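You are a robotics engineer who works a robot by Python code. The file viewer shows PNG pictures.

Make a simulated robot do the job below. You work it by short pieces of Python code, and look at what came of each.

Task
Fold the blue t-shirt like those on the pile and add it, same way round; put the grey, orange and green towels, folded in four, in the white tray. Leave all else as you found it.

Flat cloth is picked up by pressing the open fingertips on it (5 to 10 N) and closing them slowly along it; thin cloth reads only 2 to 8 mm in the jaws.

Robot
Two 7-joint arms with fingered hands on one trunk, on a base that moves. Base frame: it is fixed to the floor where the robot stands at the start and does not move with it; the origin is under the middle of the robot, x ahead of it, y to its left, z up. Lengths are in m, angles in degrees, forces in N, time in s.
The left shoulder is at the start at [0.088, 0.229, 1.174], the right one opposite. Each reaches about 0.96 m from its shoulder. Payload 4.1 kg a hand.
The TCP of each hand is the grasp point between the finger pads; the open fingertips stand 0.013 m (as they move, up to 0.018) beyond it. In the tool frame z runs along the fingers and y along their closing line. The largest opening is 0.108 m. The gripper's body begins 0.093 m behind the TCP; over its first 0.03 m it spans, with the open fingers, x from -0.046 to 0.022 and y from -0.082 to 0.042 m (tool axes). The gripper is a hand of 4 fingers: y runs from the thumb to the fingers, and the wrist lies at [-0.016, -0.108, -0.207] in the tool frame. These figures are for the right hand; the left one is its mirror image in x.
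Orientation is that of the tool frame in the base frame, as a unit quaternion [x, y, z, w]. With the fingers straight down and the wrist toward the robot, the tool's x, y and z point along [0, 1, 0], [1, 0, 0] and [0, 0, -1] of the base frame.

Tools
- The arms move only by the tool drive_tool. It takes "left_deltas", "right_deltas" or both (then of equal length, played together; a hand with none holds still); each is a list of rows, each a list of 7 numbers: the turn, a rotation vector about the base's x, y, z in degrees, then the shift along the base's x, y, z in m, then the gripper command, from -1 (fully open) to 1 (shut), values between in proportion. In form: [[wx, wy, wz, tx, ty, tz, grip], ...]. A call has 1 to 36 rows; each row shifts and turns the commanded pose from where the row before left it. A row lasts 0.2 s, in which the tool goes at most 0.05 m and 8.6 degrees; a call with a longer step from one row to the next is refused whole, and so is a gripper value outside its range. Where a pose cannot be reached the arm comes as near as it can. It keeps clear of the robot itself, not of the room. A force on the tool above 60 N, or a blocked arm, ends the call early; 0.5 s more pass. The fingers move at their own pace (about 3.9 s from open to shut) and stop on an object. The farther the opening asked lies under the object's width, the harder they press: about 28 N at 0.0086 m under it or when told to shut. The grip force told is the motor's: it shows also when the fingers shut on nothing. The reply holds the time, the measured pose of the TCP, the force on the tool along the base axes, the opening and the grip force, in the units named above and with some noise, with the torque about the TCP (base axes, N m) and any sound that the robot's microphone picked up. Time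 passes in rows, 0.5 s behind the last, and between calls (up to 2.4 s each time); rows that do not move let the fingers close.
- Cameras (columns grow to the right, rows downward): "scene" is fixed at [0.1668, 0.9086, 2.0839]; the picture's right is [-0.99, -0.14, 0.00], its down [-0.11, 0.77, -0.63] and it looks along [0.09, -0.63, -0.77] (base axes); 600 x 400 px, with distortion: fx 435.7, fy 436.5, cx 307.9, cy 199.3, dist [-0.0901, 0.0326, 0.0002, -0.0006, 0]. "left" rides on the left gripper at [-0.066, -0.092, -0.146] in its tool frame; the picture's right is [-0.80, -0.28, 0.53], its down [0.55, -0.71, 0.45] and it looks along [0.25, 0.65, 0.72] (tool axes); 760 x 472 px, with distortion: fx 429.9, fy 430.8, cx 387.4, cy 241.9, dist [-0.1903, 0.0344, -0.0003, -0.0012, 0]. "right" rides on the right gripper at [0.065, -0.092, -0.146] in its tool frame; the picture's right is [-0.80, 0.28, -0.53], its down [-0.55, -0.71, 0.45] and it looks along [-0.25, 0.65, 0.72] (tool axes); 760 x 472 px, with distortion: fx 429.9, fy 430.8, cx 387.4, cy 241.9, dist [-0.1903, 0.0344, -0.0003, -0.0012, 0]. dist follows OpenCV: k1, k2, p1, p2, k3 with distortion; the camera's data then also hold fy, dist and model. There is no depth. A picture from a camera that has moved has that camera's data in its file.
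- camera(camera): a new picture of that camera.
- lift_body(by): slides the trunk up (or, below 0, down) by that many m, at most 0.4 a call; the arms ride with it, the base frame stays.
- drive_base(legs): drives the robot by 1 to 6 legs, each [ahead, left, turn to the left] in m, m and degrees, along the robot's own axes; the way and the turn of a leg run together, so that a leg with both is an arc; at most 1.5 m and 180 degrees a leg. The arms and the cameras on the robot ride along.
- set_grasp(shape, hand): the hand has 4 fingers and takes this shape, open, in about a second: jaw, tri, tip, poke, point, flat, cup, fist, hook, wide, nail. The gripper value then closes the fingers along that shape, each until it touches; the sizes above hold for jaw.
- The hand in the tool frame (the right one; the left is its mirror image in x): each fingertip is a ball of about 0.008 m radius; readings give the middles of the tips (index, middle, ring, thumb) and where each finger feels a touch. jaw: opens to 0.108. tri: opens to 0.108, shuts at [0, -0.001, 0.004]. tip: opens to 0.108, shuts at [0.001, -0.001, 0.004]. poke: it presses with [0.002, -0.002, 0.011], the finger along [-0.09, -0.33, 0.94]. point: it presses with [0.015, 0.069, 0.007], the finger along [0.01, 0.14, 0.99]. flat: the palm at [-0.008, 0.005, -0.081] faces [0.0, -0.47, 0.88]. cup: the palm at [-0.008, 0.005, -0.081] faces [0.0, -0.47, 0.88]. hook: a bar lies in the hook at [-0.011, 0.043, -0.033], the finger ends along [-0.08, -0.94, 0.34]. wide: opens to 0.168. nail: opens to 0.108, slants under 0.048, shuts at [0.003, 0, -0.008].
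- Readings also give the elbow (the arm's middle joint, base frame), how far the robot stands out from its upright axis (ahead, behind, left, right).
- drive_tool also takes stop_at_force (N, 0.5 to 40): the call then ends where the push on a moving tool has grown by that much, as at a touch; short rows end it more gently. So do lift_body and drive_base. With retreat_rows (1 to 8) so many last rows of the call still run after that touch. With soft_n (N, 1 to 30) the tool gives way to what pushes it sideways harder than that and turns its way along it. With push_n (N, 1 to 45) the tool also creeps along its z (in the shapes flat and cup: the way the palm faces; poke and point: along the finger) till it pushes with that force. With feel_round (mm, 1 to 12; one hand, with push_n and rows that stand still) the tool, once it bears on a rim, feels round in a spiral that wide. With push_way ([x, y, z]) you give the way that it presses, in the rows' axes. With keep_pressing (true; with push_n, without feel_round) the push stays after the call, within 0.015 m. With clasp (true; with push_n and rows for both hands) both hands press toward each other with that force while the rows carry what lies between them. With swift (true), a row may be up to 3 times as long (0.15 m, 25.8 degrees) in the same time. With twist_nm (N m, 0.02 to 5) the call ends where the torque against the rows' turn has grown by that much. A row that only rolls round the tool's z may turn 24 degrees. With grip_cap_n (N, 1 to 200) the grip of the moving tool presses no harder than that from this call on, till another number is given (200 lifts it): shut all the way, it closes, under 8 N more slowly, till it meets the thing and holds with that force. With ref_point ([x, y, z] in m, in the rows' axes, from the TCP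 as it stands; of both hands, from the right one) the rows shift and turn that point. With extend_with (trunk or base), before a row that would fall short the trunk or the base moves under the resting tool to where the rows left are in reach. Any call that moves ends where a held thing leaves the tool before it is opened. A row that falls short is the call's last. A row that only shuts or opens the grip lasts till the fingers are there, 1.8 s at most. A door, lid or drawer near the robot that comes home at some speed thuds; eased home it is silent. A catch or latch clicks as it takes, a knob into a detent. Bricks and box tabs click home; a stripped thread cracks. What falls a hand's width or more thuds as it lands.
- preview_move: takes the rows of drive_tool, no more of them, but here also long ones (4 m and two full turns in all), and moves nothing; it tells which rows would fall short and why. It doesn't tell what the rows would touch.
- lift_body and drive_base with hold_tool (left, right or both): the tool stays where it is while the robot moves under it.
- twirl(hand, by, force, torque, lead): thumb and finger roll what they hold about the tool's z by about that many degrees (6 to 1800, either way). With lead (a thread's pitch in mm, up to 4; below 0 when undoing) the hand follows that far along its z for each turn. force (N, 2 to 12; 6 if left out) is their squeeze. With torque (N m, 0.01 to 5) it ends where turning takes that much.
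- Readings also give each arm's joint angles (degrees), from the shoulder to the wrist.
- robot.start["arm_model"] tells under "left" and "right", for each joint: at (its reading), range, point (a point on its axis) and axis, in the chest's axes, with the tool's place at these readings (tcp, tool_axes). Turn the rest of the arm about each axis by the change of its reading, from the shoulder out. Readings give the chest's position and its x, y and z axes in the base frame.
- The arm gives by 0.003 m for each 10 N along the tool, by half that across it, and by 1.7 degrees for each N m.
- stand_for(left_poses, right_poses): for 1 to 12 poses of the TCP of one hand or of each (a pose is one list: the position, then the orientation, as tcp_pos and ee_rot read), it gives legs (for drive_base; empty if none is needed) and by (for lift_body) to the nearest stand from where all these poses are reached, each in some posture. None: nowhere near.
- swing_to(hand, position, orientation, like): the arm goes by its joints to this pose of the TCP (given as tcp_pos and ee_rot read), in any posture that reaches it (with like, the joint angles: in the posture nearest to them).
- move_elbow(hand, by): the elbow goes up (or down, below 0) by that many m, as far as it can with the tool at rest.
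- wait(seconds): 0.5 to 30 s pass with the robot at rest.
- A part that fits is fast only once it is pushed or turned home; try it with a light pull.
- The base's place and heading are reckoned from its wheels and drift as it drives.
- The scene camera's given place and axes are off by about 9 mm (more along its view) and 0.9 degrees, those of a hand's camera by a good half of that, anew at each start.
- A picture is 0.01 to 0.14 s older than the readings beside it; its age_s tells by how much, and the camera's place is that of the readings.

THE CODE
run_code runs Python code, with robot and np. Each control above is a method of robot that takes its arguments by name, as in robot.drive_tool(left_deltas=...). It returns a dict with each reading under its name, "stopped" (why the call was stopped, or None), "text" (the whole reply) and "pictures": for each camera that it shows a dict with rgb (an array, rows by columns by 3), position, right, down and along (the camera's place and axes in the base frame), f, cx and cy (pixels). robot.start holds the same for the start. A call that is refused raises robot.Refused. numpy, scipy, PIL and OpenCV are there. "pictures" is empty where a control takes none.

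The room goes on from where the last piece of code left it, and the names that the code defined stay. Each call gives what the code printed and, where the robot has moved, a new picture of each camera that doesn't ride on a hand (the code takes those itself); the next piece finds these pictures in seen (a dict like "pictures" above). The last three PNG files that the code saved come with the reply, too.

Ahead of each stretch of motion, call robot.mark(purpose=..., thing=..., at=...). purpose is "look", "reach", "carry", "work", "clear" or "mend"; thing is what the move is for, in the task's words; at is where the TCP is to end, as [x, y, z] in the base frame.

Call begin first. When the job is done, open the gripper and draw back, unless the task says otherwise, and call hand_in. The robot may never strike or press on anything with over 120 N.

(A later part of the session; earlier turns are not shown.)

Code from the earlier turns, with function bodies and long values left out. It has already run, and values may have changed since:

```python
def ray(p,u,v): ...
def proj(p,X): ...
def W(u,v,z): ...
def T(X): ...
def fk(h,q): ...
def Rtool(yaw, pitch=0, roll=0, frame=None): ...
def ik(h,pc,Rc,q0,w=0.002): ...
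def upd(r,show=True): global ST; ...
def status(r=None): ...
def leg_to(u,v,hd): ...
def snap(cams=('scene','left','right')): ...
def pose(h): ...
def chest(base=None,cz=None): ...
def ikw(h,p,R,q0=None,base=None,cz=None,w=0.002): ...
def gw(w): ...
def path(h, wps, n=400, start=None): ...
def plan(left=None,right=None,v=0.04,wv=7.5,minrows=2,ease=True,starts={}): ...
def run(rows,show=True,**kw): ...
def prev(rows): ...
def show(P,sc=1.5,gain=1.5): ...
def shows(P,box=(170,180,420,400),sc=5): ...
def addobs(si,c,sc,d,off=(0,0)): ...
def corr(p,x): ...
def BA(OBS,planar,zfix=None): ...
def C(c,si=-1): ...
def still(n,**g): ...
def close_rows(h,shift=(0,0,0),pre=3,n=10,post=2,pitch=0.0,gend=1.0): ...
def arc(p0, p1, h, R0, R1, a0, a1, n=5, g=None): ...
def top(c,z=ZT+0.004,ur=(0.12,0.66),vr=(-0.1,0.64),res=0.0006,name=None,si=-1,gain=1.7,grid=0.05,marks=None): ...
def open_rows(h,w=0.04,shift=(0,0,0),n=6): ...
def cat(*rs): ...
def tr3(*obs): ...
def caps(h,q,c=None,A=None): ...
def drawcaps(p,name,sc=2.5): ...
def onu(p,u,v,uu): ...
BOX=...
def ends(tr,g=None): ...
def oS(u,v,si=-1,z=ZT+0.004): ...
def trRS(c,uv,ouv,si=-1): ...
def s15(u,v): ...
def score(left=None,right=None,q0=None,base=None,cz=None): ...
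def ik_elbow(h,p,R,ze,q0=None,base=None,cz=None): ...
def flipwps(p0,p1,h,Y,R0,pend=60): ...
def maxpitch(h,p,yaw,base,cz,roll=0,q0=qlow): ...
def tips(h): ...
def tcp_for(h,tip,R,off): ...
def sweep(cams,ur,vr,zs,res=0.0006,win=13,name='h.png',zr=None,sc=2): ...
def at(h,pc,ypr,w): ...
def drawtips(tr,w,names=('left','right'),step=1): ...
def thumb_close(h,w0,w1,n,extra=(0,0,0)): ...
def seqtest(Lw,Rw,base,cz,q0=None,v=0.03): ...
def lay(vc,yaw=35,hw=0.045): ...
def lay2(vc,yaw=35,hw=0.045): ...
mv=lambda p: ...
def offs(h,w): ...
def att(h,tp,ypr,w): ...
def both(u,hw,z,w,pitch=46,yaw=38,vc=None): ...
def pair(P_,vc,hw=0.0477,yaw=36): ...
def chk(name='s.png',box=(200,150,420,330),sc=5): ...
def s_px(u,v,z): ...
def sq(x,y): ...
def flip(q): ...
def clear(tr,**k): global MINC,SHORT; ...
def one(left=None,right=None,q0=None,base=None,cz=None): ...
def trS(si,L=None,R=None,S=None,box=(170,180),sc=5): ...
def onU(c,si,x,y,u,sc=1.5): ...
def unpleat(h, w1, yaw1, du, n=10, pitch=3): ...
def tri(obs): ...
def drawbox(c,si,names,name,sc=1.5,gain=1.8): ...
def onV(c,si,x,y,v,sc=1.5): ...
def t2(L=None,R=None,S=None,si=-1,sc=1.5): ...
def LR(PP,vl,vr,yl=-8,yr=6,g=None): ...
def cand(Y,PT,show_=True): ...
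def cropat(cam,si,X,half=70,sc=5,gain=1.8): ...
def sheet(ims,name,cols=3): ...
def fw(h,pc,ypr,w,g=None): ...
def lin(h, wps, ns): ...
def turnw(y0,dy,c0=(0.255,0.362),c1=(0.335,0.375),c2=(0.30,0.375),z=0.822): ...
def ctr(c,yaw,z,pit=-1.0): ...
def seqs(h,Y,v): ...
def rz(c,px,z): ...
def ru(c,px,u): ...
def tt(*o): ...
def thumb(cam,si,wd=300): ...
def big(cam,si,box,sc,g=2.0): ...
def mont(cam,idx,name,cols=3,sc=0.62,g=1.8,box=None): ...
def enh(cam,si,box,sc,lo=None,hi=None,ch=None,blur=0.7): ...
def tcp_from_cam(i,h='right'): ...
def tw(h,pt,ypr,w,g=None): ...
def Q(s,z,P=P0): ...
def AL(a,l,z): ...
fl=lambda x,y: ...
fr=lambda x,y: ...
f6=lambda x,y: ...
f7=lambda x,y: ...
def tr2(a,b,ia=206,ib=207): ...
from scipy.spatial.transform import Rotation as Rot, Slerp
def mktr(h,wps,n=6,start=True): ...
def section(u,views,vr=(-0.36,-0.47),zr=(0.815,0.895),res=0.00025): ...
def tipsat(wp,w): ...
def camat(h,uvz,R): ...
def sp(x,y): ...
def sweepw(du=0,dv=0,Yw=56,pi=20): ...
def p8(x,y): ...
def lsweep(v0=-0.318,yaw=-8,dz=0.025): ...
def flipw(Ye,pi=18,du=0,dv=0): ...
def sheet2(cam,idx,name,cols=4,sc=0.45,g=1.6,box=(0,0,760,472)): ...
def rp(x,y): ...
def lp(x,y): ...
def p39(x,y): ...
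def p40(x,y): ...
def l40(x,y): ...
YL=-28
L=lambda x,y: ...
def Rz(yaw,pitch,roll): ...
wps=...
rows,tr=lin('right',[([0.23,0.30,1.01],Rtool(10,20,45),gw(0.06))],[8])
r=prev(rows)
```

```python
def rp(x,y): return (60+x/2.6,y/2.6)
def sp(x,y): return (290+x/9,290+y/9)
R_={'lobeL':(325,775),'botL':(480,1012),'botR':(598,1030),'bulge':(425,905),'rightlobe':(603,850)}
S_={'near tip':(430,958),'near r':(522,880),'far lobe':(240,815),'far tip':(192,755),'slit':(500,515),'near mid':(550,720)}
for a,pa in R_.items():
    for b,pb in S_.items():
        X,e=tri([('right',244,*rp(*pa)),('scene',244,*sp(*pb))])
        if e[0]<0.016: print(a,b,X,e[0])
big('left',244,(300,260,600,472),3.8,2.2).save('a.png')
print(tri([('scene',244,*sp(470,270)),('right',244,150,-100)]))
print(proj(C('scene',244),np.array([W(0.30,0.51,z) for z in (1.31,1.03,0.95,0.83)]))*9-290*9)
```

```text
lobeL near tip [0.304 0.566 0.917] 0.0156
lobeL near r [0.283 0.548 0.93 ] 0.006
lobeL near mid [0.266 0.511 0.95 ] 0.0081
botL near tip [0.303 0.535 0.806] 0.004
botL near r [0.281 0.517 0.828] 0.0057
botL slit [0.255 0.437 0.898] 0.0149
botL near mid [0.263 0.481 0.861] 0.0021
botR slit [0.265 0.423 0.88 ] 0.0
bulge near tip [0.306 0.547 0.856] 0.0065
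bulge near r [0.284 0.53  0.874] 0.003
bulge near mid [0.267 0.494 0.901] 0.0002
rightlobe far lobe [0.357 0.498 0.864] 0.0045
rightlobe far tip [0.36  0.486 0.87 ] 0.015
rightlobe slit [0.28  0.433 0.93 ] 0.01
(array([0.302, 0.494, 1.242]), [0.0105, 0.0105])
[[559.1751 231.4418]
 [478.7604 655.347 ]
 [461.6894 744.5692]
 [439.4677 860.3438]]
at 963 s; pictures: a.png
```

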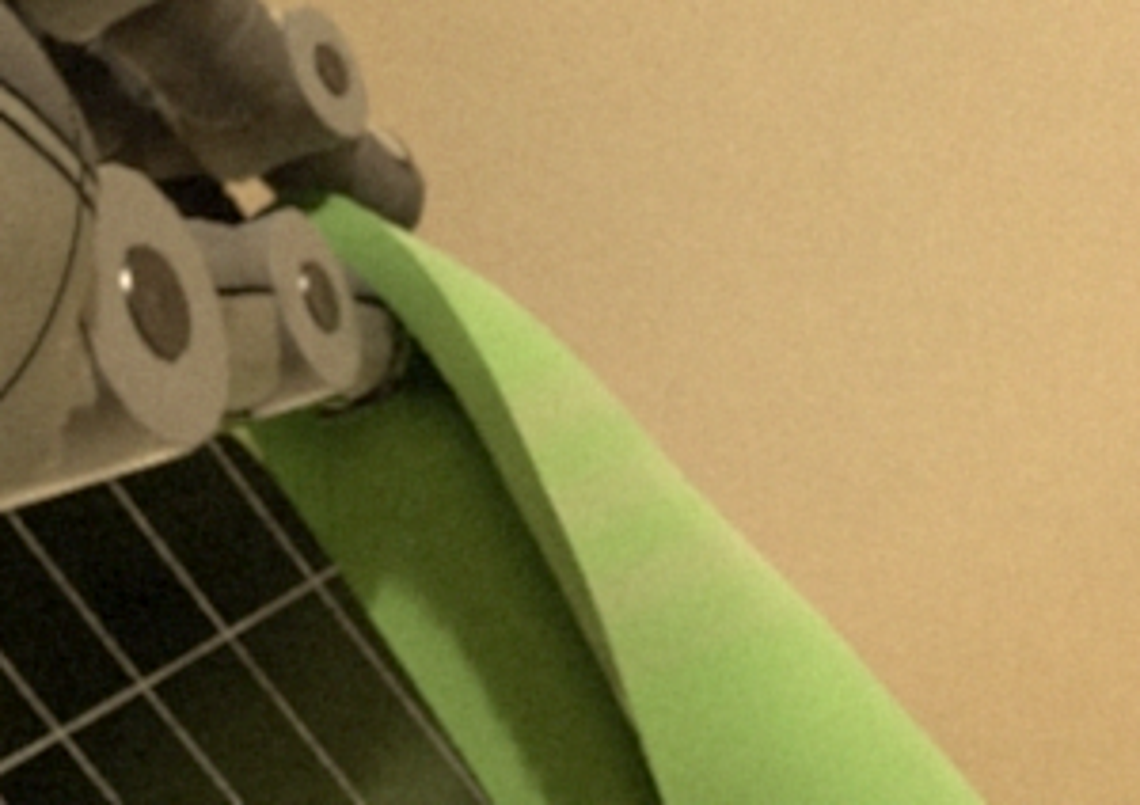

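```python
for pos in ([0.30,0.51,1.31],[0.28,0.58,1.31],[0.22,0.60,1.31]):
  for yaw,pi in ((50,45),(80,30),(80,10),(110,15)):
    rows,tr=lin('left',[(pos,Rtool(yaw,pi,0),1.0)],[18])
    r=robot.preview_move(**rows); print(pos,yaw,pi,r['text'].split('\n')[0][:170]); clear(tr)
```

```text
[0.3, 0.51, 1.31] 50 45 every row is in reach
n 19 short {} {} {'left': array([ 128.,   41.,  -94.,   85., -129.,  114.,  -84.])}
[0.3, 0.51, 1.31] 80 30 every row is in reach
n 19 short {} {} {'left': array([ 136.,   23., -125.,   46.,  -91.,  114.,  -84.])}
[0.3, 0.51, 1.31] 80 10 every row is in reach
n 19 short {} {} {'left': array([ 133.,   29., -117.,   41.,  -83.,  114.,  -86.])}
[0.3, 0.51, 1.31] 110 15 left hand would fall short: row 16, 17, 18 (row 16: joint 3, 6 at its end (1 is at the shoulder); short by 0.001 m and 3.0 degrees; the last pose is in reach with the tru
n 19 short {'left': ((0.019), (12.4), 18)} {} {'left': array([ 137.,   22., -146.,   38.,  -58.,  114.,  -69.])}
[0.28, 0.58, 1.31] 50 45 every row is in reach
n 19 short {} {} {'left': array([ 127.,   52.,  -93.,   96., -131.,  114.,  -85.])}
[0.28, 0.58, 1.31] 80 30 every row is in reach
n 19 short {} {} {'left': array([ 137.,   35., -122.,   61.,  -96.,  114.,  -79.])}
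[0.28, 0.58, 1.31] 80 10 every row is in reach
n 19 short {} {} {'left': array([ 133.,   42., -112.,   55.,  -89.,  114.,  -83.])}
[0.28, 0.58, 1.31] 110 15 left hand would fall short: row 17, 18 (row 17: joint 3, 6 at its end (1 is at the shoulder); short by 0.002 m and 4.0 degrees; the last pose is in reach with the trunk m
n 19 short {'left': ((0.011), (8.3), 18)} {} {'left': array([ 138.,   28., -146.,   44.,  -62.,  114.,  -70.])}
[0.22, 0.6, 1.31] 50 45 every row is in reach
n 19 short {} {} {'left': array([ 136.,   57., -102.,  107., -122.,  114.,  -78.])}
[0.22, 0.6, 1.31] 80 30 every row is in reach
n 19 short {} {} {'left': array([ 144.,   41., -125.,   77.,  -91.,  114.,  -72.])}
[0.22, 0.6, 1.31] 80 10 every row is in reach
n 19 short {} {} {'left': array([ 139.,   50., -116.,   71.,  -84.,  114.,  -75.])}
[0.22, 0.6, 1.31] 110 15 left hand would fall short: row 18 (row 18: joint 3, 6 at its end (1 is at the shoulder); short by 0.006 m and 7.0 degrees; another posture of the arm reaches the last po
n 19 short {'left': ((0.007), (5.5), 18)} {} {'left': array([ 145.,   35., -146.,   60.,  -61.,  114.,  -64.])}
at 963 s; pictures: scene
```

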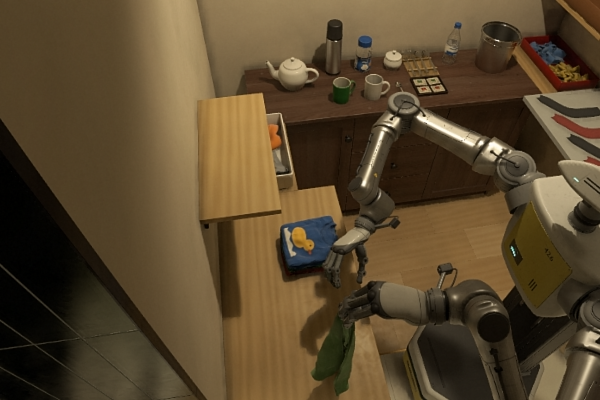

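```python
rows,tr=lin('left',[([0.30,0.55,1.33],Rtool(80,30,0),1.0)],[14])
clear(tr); r=prev(rows)
if MINC>0.02 and 'every row' in r['text']:
    robot.mark(purpose='mend',thing='green towel',at=list(W(0.30,0.55,1.33)))
    run(rows)
    P=snap(); big('right',-1,(60,0,460,472),2.6,2.0).save('a.png'); big('scene',-1,(290,290,390,400),9,2.2).save('c.png')
```

```text
n 15 short {} {} {'left': array([ 136.,   28., -123.,   49.,  -96.,  114.,  -86.])}
14 rows; every row is in reach
left fingertips at the last pose, as now bent (base frame): [[0.128, 0.627, 1.329], [0.108, 0.623, 1.329], [0.093, 0.614, 1.33], [0.122, 0.612, 1.323]]
t=967.2 stopped=None
 L uvz=[0.3015 0.5506 1.3306] w=0.0000 gf=27.5 F=[-0.5 -0.5 -0.2] q=[ 135   29 -120   50  -98  116  -86] elb=[-0.02  0.56  1.45]
 R uvz=[0.2308 0.299  1.0098] w=0.0592 gf=0.2 F=[-1.5  0.8  2.7] q=[  71   68  -70  114 -135   19  -87] elb=[-0.04 -0.17  1.18]
 base uv=[-0.381  0.356] hd=17.8 chest z=1.155
snap 245
at 967 s; pictures: scene, a.png, c.png
```

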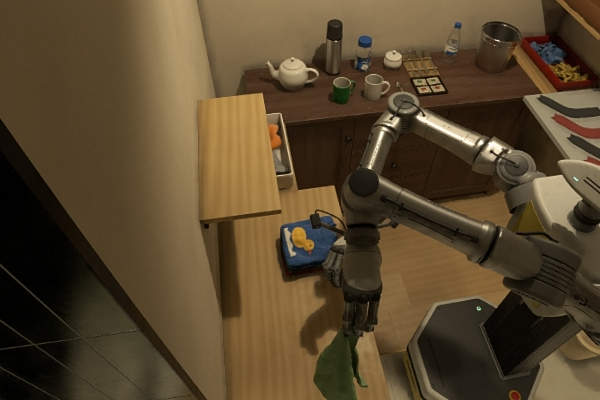

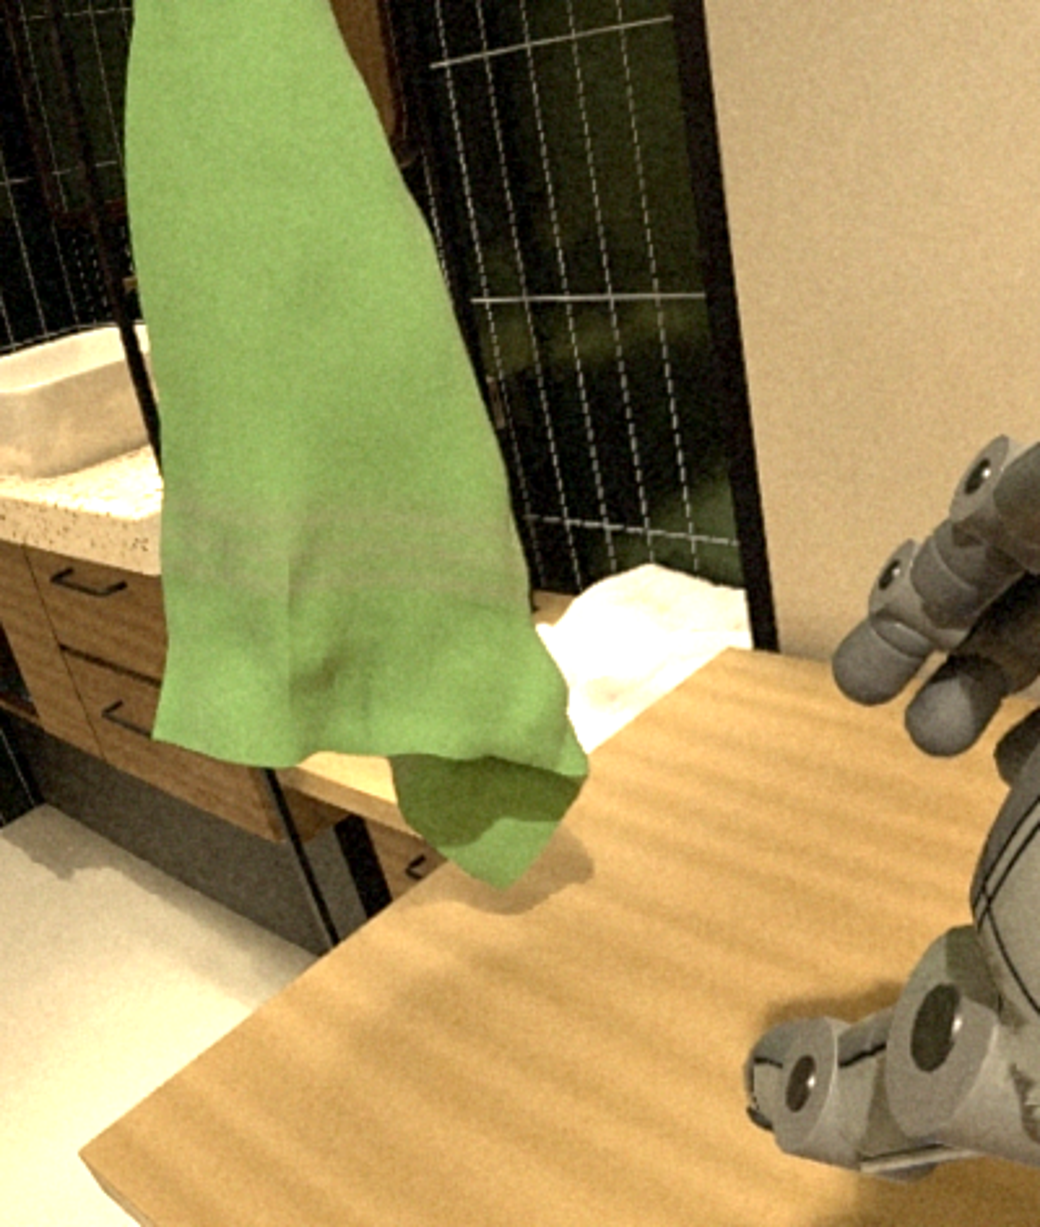

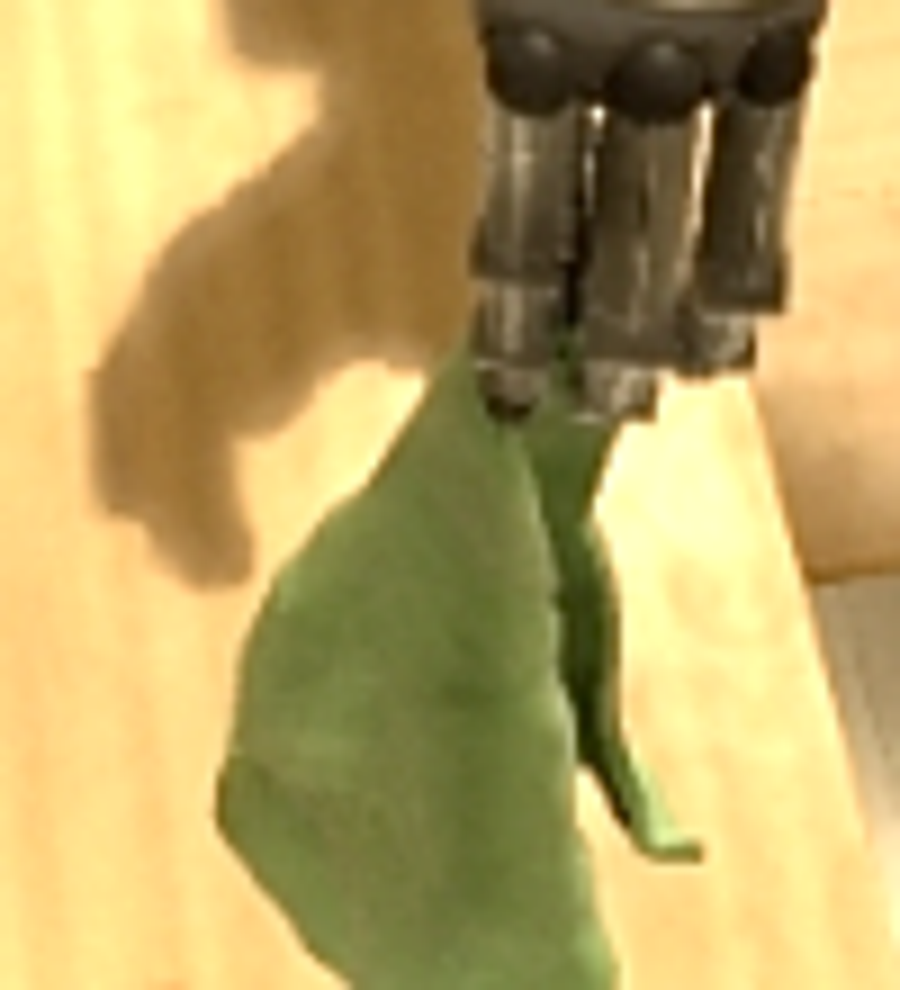

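```python
print('D',tri([('right',245,*rp(155,738)),('scene',245,*sp(700,853))]))
print('D2',tri([('right',245,*rp(275,767)),('scene',245,*sp(650,857))]))
print('far',tri([('right',245,*rp(587,772)),('scene',245,*sp(220,800))]))
print('tcp',tri([('left',245,405,345),('scene',245,*sp(530,410))]), np.round(proj(C('scene',245),np.array([W(*t) for t in tips('left')]))*9-290*9))
big('left',245,(300,260,600,472),3.8,2.2).save('a.png')
for px in [(155,738),(167,660),(160,450),(127,100),(275,767),(400,755)]:
    cl=C('right',245); o=np.array(cl['position']); d=ray(cl,*rp(*px)); d=d[1] if isinstance(d,tuple) else d
    a=T(o); b=T(o+d)-a
    print(px,[np.round(a+b*(v-a[1])/b[1],3).tolist() for v in (0.50,0.53,0.56)])
```

```text
D (array([0.237, 0.558, 0.968]), [0.0067, 0.0067])
D2 (array([0.257, 0.547, 0.945]), [0.0034, 0.0034])
far (array([0.364, 0.502, 0.896]), [0.0053, 0.0053])
tcp (array([0.311, 0.549, 1.317]), [0.0051, 0.0051]) [[563. 426.]
 [655. 419.]
 [738. 383.]
 [596. 374.]]
(155, 738) [[0.208, 0.5, 0.995], [0.219, 0.53, 0.982], [0.231, 0.56, 0.968]]
(167, 660) [[0.219, 0.5, 1.013], [0.231, 0.53, 1.001], [0.243, 0.56, 0.99]]
(160, 450) [[0.234, 0.5, 1.064], [0.248, 0.53, 1.058], [0.262, 0.56, 1.052]]
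(127, 100) [[0.248, 0.5, 1.149], [0.263, 0.53, 1.152], [0.279, 0.56, 1.156]]
(275, 767) [[0.238, 0.5, 0.969], [0.252, 0.53, 0.953], [0.267, 0.56, 0.937]]
(400, 755) [[0.279, 0.5, 0.95], [0.298, 0.53, 0.932], [0.317, 0.56, 0.914]]
at 967 s; pictures: a.png
```

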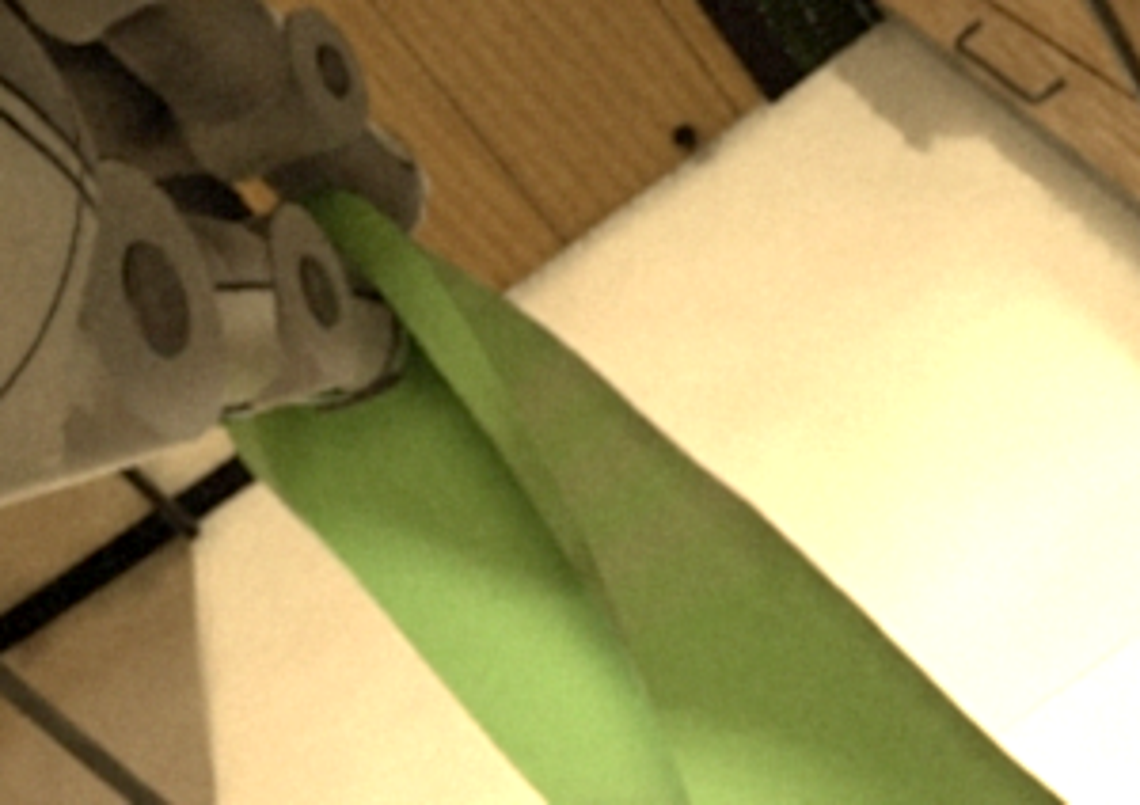

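```python
def Rair(a,tilt,twist=0):
    a=np.radians(a);t=np.radians(tilt)
    z=np.array([np.cos(a)*np.cos(t),np.sin(a)*np.cos(t),-np.sin(t)]); y=np.array([np.sin(a),-np.cos(a),0.]); x=np.cross(y,z)
    B=np.array([np.array(W(*e))-np.array(W(0,0,0)) for e in np.eye(3)]).T
    return B@np.array([x,y,z]).T@Rot.from_euler('z',twist,degrees=True).as_matrix()
print(np.round(Rair(90,0)-Rtool(0,0,90),3))
for a in (10,25,40):
  for tilt in (0,20):
    R=Rair(a,tilt)
    wps=[([0.17,0.40,1.0],Rair(a+25,tilt+10),gw(0.06)),([0.19,0.53,0.995],R,gw(0.06)),([0.255,0.555,0.985],R,gw(0.06)),([0.24,0.42,1.03],Rair(70,30),1.0),([0.26,0.24,1.2],Rtool(5,30,20),1.0)]
    rows,tr=lin('right',wps,[7,6,3,7,9])
    r=robot.preview_move(**rows); print(a,tilt,r['text'].split('\n')[0][:200]); clear(tr)
```

```text
[[ 0.  0.  0.]
 [-0. -0.  0.]
 [ 0.  0.  0.]]
10 0 right hand would fall short: row 4, 5, 6, 7, 8, 9, 10, 11, 12, 13, 14, 15, 16, 17, 18, 19, 20, 21, 22, 23, 24, 25, 26, 27 (row 4: the arm would meet the robot's body; short by 0.007 m and 4.0 degrees;
n 33 short {'right': ((0.035), (25.2), 9)} {} {'right': array([ 141.,   69., -146.,  112.,  -36.,  -11., -171.])}
10 20 right hand would fall short: row 4, 5, 13, 14, 15, 16 (row 4: joint 5 at its end (1 is at the shoulder); short by 0.009 m and 5.0 degrees; another posture of the arm reaches the last pose; with extend
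n 33 short {} {} {'right': array([ 156.,   52., -146.,  120., -161.,   24.,  -24.])}
25 0 right hand would fall short: row 5, 6, 7, 8, 9, 10, 11, 12, 13, 14, 15, 16 (row 5: the arm would meet the robot's body; short by 0.004 m and 2.0 degrees; another posture of the arm reaches the last po
n 33 short {'right': ((0.031), (22.3), 11)} {} {'right': array([ 141.,   69., -146.,  112.,  -36.,  -11., -171.])}
25 20 every row is in reach
n 33 short {} {} {'right': array([ 151.,   59., -139.,  117., -146.,   24.,  -45.])}
40 0 right hand would fall short: row 8, 9, 10, 11, 12, 13, 14, 15, 16 (row 8: the arm would meet the robot's body; short by 0.021 m and 4.0 degrees; another posture of the arm reaches the last pose; with 
n 33 short {'right': ((0.027), (19.6), 13)} {('right', 'table'): ((0.044), 'wrist', 16)} {'right': array([  78.,   69.,  -44.,  114., -122.,   61., -112.])}
40 20 every row is in reach
n 33 short {} {} {'right': array([ 138.,   70., -121.,  115., -129.,   29.,  -74.])}
at 969 s; pictures: scene
```

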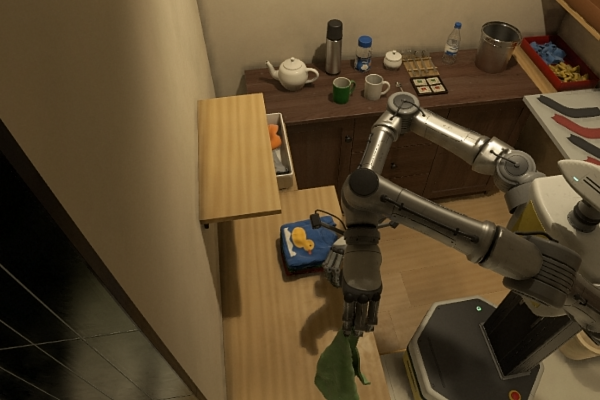

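```python
RA=Rair(30,22); g7=gw(0.075)
shift=np.array([0.02,-0.035,0])
Pp=np.array([0.268,0.548,0.985])+shift
zdir=T(np.array(W(0,0,0))+RA[:,2])
pre=Pp-0.075*zdir; print(pre)
rR,tR=lin('right',[([0.19,0.38,1.015],Rair(58,32),g7),(pre,RA,g7)],[6,6])
rL,tL=lin('left',[(np.array([0.3015,0.5506,1.33])+shift,Rtool(80,30,0),1.0)]*2,[8,4])
rows={**rR,**rL}; tr={**tR,**tL}
clear(tr); r=prev(rows)
if MINC>0.02 and 'every row' in r['text']:
    robot.mark(purpose='mend',thing='green towel',at=list(W(*pre)))
    run(rows); print(tips('right'))
    P=snap(); show(P); big('scene',-1,(290,290,390,400),9,2.2).save('c.png')
```

```text
[0.2278 0.4782 1.0131]
n 13 short {} {} {'right': array([  89.,   16.,  -77.,  106., -162.,  114.,   -1.]), 'left': array([ 133.,   21., -124.,   37.,  -96.,  114.,  -91.])}
12 rows; every row is in reach
left fingertips at the last pose, as now bent (base frame): [[0.157, 0.6, 1.328], [0.139, 0.596, 1.328], [0.123, 0.587, 1.329], [0.151, 0.585, 1.323]]
right fingertips at the last pose, as now bent (base frame): [[0.103, 0.506, 1.021], [0.099, 0.501, 1.004], [0.093, 0.492, 0.988], [0.044, 0.552, 1.009]]
t=973.1 stopped=None
 L uvz=[0.3213 0.5172 1.3293] w=0.0000 gf=27.8 F=[-0.9  0.4 -0.7] q=[ 133   22 -120   38  -99  116  -91] elb=[-0.01  0.52  1.43]
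 R uvz=[0.2264 0.4794 1.0138] w=0.0745 gf=0.0 F=[0.7 1.3 1.5] q=[  88   16  -77  107 -163  115   -1] elb=[0.09 0.16 1.16]
 base uv=[-0.381  0.356] hd=17.8 chest z=1.155
[array([0.2543, 0.4443, 1.0206]), array([0.2493, 0.4407, 1.0039]), array([0.2405, 0.4354, 0.9881]), array([0.2041, 0.5188, 1.0082])]
snap 246
at 973 s; pictures: scene, l.png, r.png, c.png
```

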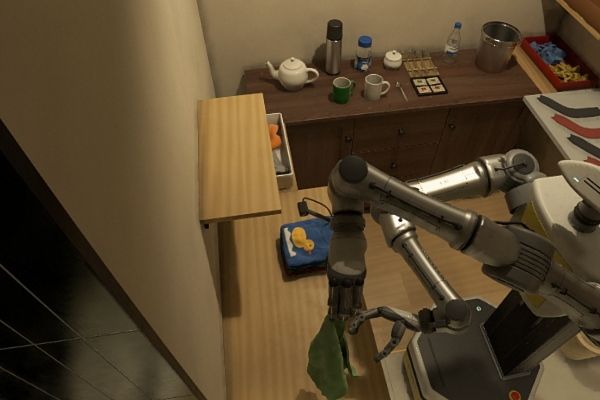

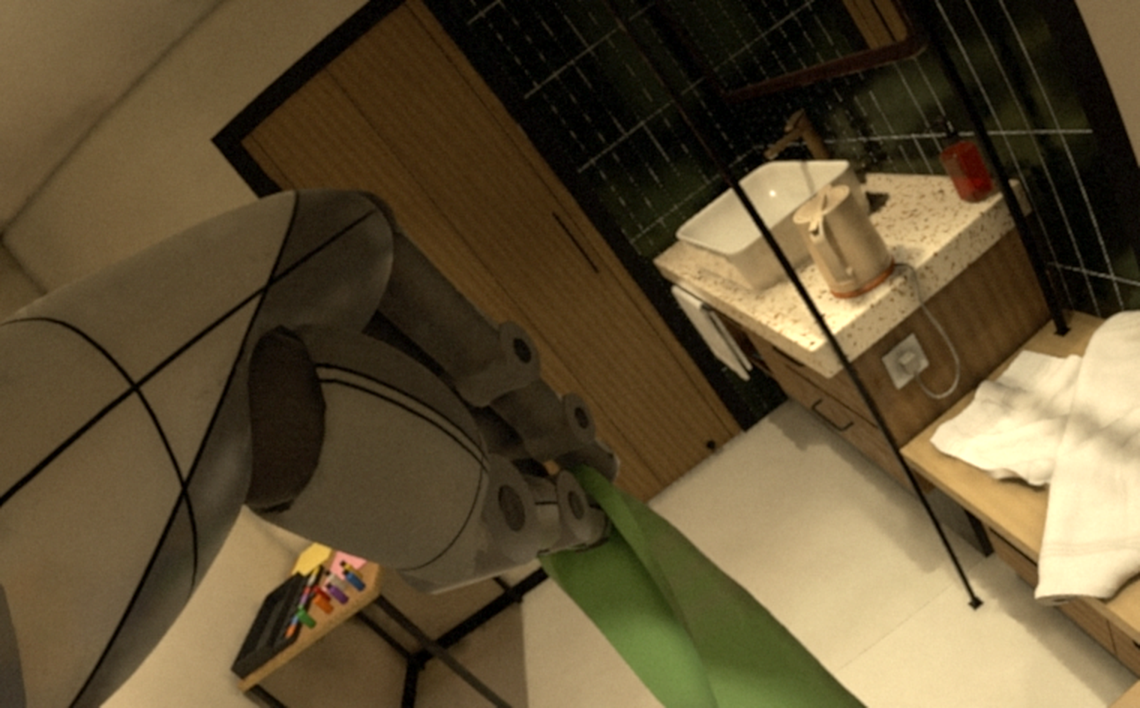

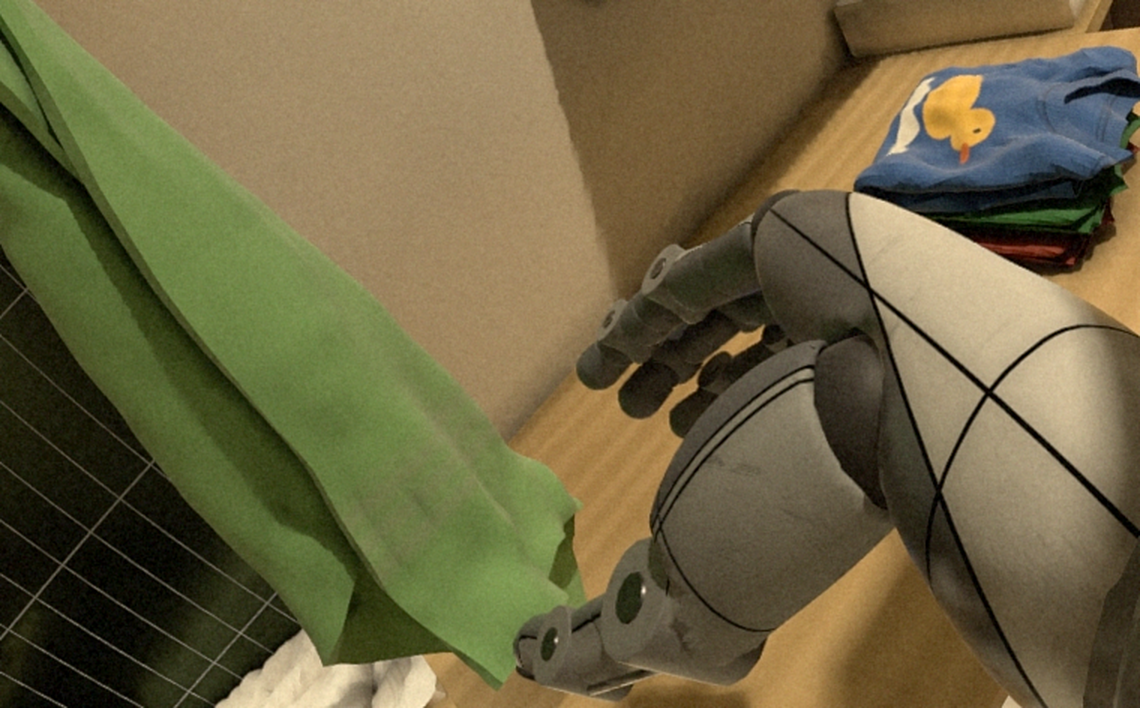

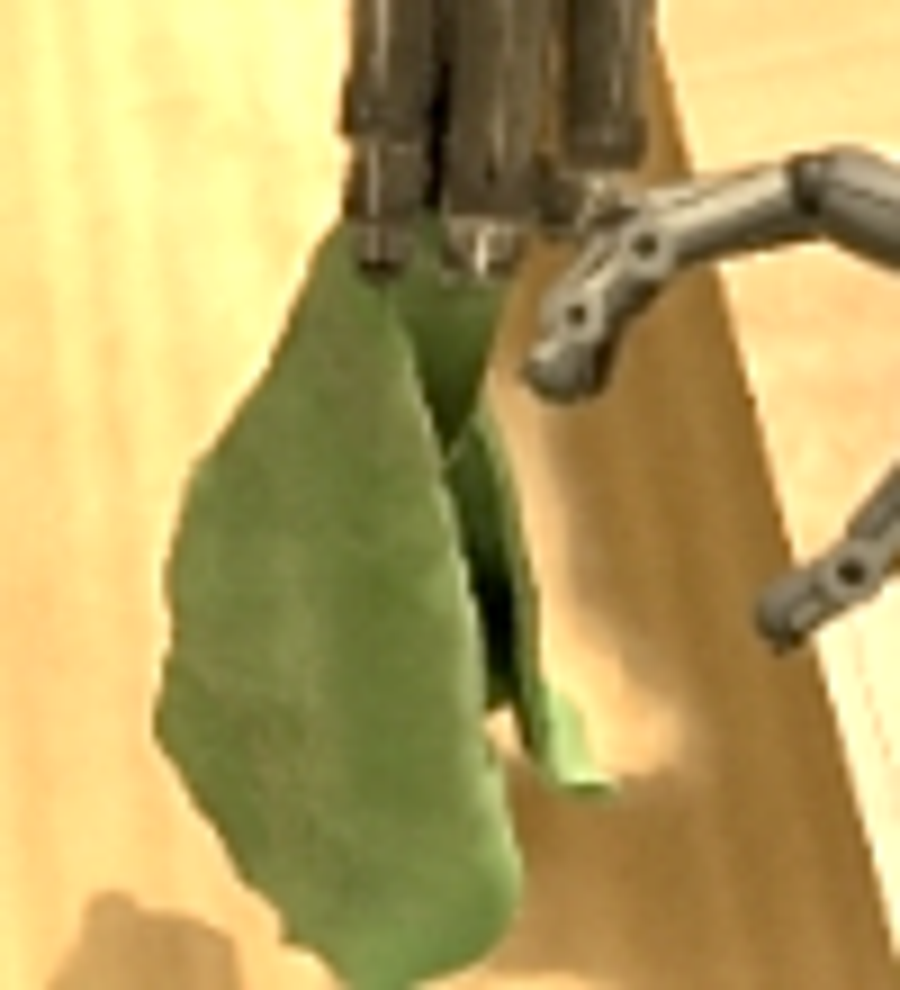

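```python
import inspect
status()
P=snap()
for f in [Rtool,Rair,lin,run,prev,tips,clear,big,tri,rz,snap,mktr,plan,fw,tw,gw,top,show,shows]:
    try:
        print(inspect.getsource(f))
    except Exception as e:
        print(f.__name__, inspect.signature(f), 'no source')
show(P)
```

```text
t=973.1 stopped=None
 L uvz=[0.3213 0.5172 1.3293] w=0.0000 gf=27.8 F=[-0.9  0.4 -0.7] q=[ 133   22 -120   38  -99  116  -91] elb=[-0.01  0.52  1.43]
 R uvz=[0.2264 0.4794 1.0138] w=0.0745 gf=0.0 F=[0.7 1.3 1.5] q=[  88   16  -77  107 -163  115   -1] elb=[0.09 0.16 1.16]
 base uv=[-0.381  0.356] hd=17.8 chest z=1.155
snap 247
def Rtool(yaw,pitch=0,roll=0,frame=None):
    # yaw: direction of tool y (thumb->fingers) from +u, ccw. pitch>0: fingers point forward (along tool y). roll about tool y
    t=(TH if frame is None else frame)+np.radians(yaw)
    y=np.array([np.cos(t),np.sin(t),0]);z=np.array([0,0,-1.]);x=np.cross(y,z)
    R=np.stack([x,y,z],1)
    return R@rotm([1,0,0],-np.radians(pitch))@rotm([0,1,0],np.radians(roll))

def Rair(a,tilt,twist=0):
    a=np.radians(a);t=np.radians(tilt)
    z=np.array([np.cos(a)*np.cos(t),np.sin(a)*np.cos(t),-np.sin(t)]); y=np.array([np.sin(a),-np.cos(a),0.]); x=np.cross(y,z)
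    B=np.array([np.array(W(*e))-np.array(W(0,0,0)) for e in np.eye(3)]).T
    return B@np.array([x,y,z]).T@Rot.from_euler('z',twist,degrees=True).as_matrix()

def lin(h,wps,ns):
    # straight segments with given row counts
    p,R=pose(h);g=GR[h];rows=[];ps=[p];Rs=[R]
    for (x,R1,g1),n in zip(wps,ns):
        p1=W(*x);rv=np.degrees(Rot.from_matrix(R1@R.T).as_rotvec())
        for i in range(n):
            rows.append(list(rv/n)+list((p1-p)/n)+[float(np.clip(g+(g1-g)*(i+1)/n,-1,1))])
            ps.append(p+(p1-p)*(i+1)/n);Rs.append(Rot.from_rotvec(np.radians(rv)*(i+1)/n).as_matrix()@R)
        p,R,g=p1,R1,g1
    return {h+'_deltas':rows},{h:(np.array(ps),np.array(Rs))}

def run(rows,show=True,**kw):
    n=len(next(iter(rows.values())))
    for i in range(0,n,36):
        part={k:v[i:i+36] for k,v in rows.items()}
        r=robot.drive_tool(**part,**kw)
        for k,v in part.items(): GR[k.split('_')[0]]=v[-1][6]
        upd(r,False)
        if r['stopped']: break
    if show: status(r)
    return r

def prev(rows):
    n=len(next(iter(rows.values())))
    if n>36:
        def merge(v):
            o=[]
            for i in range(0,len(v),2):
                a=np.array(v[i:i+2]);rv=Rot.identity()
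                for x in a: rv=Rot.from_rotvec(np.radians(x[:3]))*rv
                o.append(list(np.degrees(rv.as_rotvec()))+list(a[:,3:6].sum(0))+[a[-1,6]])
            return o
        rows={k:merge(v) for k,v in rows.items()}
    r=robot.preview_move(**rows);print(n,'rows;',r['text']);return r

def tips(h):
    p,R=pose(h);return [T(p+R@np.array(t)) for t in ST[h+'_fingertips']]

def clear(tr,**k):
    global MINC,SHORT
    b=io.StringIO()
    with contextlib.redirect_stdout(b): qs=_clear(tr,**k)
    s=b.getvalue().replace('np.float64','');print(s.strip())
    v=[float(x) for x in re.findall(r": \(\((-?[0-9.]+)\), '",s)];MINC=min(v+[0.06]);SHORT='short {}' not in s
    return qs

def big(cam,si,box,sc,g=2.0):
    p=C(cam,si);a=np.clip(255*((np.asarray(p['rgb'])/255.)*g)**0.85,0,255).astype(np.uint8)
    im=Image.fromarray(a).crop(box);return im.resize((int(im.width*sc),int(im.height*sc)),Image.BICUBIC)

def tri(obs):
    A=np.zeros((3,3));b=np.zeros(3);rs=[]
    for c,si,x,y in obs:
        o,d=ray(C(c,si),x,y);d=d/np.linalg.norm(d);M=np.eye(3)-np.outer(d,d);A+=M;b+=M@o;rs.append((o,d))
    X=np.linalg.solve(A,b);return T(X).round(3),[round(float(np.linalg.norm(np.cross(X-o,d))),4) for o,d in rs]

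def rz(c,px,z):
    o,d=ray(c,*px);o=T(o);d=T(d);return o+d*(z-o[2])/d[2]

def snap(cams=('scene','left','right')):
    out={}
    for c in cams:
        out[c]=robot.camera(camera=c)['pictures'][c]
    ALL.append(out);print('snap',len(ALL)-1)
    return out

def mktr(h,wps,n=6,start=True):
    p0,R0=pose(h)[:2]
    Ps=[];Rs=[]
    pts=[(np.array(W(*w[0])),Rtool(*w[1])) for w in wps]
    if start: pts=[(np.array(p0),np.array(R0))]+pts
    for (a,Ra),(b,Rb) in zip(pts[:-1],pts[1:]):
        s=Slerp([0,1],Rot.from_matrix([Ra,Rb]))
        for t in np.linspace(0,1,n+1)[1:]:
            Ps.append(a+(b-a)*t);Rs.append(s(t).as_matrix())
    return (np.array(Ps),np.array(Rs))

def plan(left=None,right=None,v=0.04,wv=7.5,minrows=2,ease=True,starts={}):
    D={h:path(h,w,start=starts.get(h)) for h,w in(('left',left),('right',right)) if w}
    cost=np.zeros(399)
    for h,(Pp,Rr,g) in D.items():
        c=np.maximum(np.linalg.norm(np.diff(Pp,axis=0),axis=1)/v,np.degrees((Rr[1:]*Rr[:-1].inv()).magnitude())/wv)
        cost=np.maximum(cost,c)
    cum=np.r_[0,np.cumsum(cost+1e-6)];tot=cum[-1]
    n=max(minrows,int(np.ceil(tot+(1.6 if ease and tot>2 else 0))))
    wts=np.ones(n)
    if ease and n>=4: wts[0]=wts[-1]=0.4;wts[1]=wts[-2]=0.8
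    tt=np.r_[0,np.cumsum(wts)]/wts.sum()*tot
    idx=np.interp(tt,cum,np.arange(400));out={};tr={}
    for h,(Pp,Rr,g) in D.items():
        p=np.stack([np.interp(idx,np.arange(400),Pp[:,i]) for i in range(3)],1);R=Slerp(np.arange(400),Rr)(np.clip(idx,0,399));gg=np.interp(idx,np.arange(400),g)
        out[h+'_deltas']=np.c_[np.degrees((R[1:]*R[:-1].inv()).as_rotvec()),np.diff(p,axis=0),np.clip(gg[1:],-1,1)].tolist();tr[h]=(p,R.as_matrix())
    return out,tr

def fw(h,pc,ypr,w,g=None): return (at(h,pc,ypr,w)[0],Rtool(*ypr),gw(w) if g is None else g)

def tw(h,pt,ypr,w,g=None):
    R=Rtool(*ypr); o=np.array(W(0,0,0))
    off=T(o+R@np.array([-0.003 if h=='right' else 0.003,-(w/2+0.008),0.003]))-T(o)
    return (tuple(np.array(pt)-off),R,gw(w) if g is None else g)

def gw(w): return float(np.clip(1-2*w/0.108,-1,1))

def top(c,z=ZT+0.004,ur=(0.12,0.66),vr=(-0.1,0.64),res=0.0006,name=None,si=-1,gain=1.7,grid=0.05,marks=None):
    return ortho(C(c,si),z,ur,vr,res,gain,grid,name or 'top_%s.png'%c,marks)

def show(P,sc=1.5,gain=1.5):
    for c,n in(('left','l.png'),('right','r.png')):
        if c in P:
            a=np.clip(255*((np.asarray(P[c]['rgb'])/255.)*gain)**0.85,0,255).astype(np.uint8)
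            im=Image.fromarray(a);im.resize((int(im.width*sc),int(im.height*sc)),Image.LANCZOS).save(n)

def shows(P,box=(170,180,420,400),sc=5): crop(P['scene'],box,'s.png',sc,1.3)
at 976 s; pictures: l.png, r.png
```

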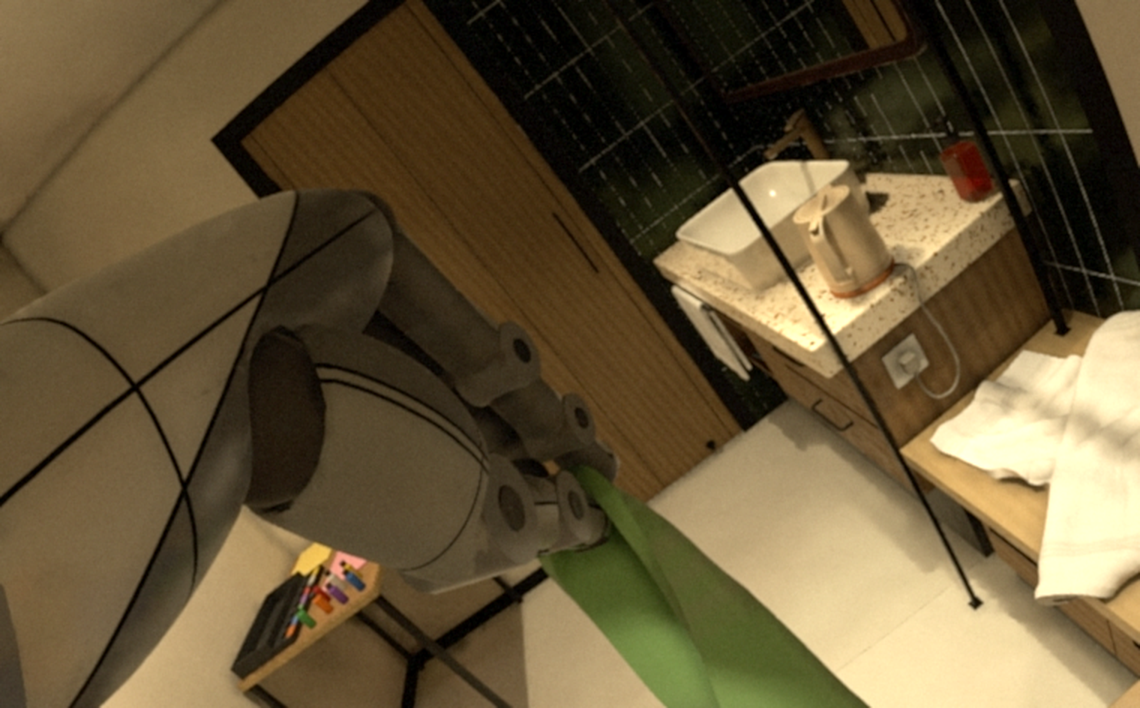

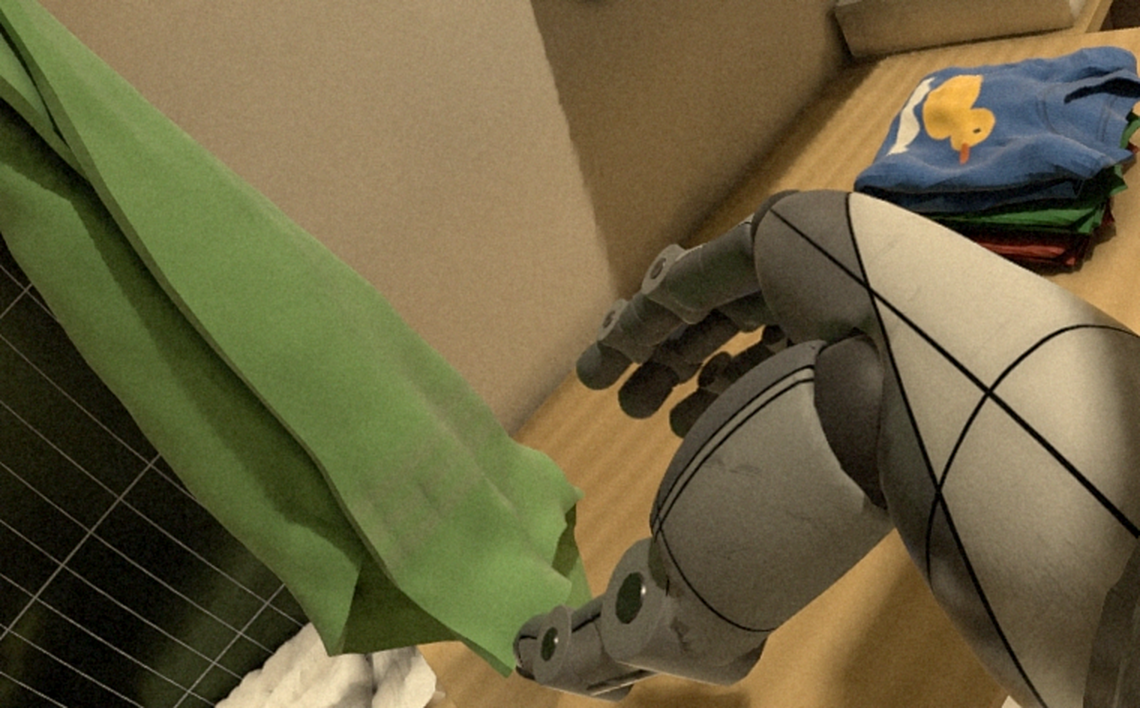

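```python
big('scene',-1,(250,250,420,400),6,1.3).save('a.png')
big('right',-1,(0,100,500,472),2.4,1.5).save('b.png')
print([np.round(t,3) for t in tips('right')])
print([np.round(t,3) for t in tips('left')])
print(BOX)
```

```text
[array([0.254, 0.444, 1.021]), array([0.249, 0.441, 1.004]), array([0.241, 0.435, 0.988]), array([0.204, 0.519, 1.008])]
[array([0.332, 0.525, 1.327]), array([0.313, 0.527, 1.328]), array([0.295, 0.523, 1.329]), array([0.322, 0.513, 1.322])]
{'shelf': ([0.393, -0.385, 1.137], [0.62, 0.119, 1.157]), 'wall': ([0.611, -2, 0], [1, 2, 3]), 'table': ([0.162, -0.22, 0.78], [0.62, 0.6, 0.813]), 'pile': ([0.197, -0.033, 0.8], [0.397, 0.14, 0.885]), 'brk1': ([0.43, 0.058, 1.12], [0.62, 0.095, 1.14]), 'brk2': ([0.43, -0.245, 1.12], [0.62, -0.205, 1.14]), 'trayL': ([0.317, -0.22999999999999998, 0.81], [0.602, -0.22, 0.889]), 'trayF': ([0.317, -0.5569999999999999, 0.81], [0.327, -0.22, 0.889]), 'trayR': ([0.317, -0.5589999999999999, 0.81], [0.602, -0.55, 0.889]), 'brk1b': ([0.53, 0.058, 1.06], [0.62, 0.095, 1.14]), 'brk2b': ([0.53, -0.245, 1.06], [0.62, -0.205, 1.14]), 'side': ([-1.2, -1.2, 0], [0.45, -0.6, 0.83]), 'mugs': ([-0.25, -0.85, 0.8], [0.08, -0.68, 0.93]), 'trayB': ([0.593, -0.5569999999999999, 0.81], [0.602, -0.22, 0.889])}
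at 976 s; pictures: a.png, b.png
```

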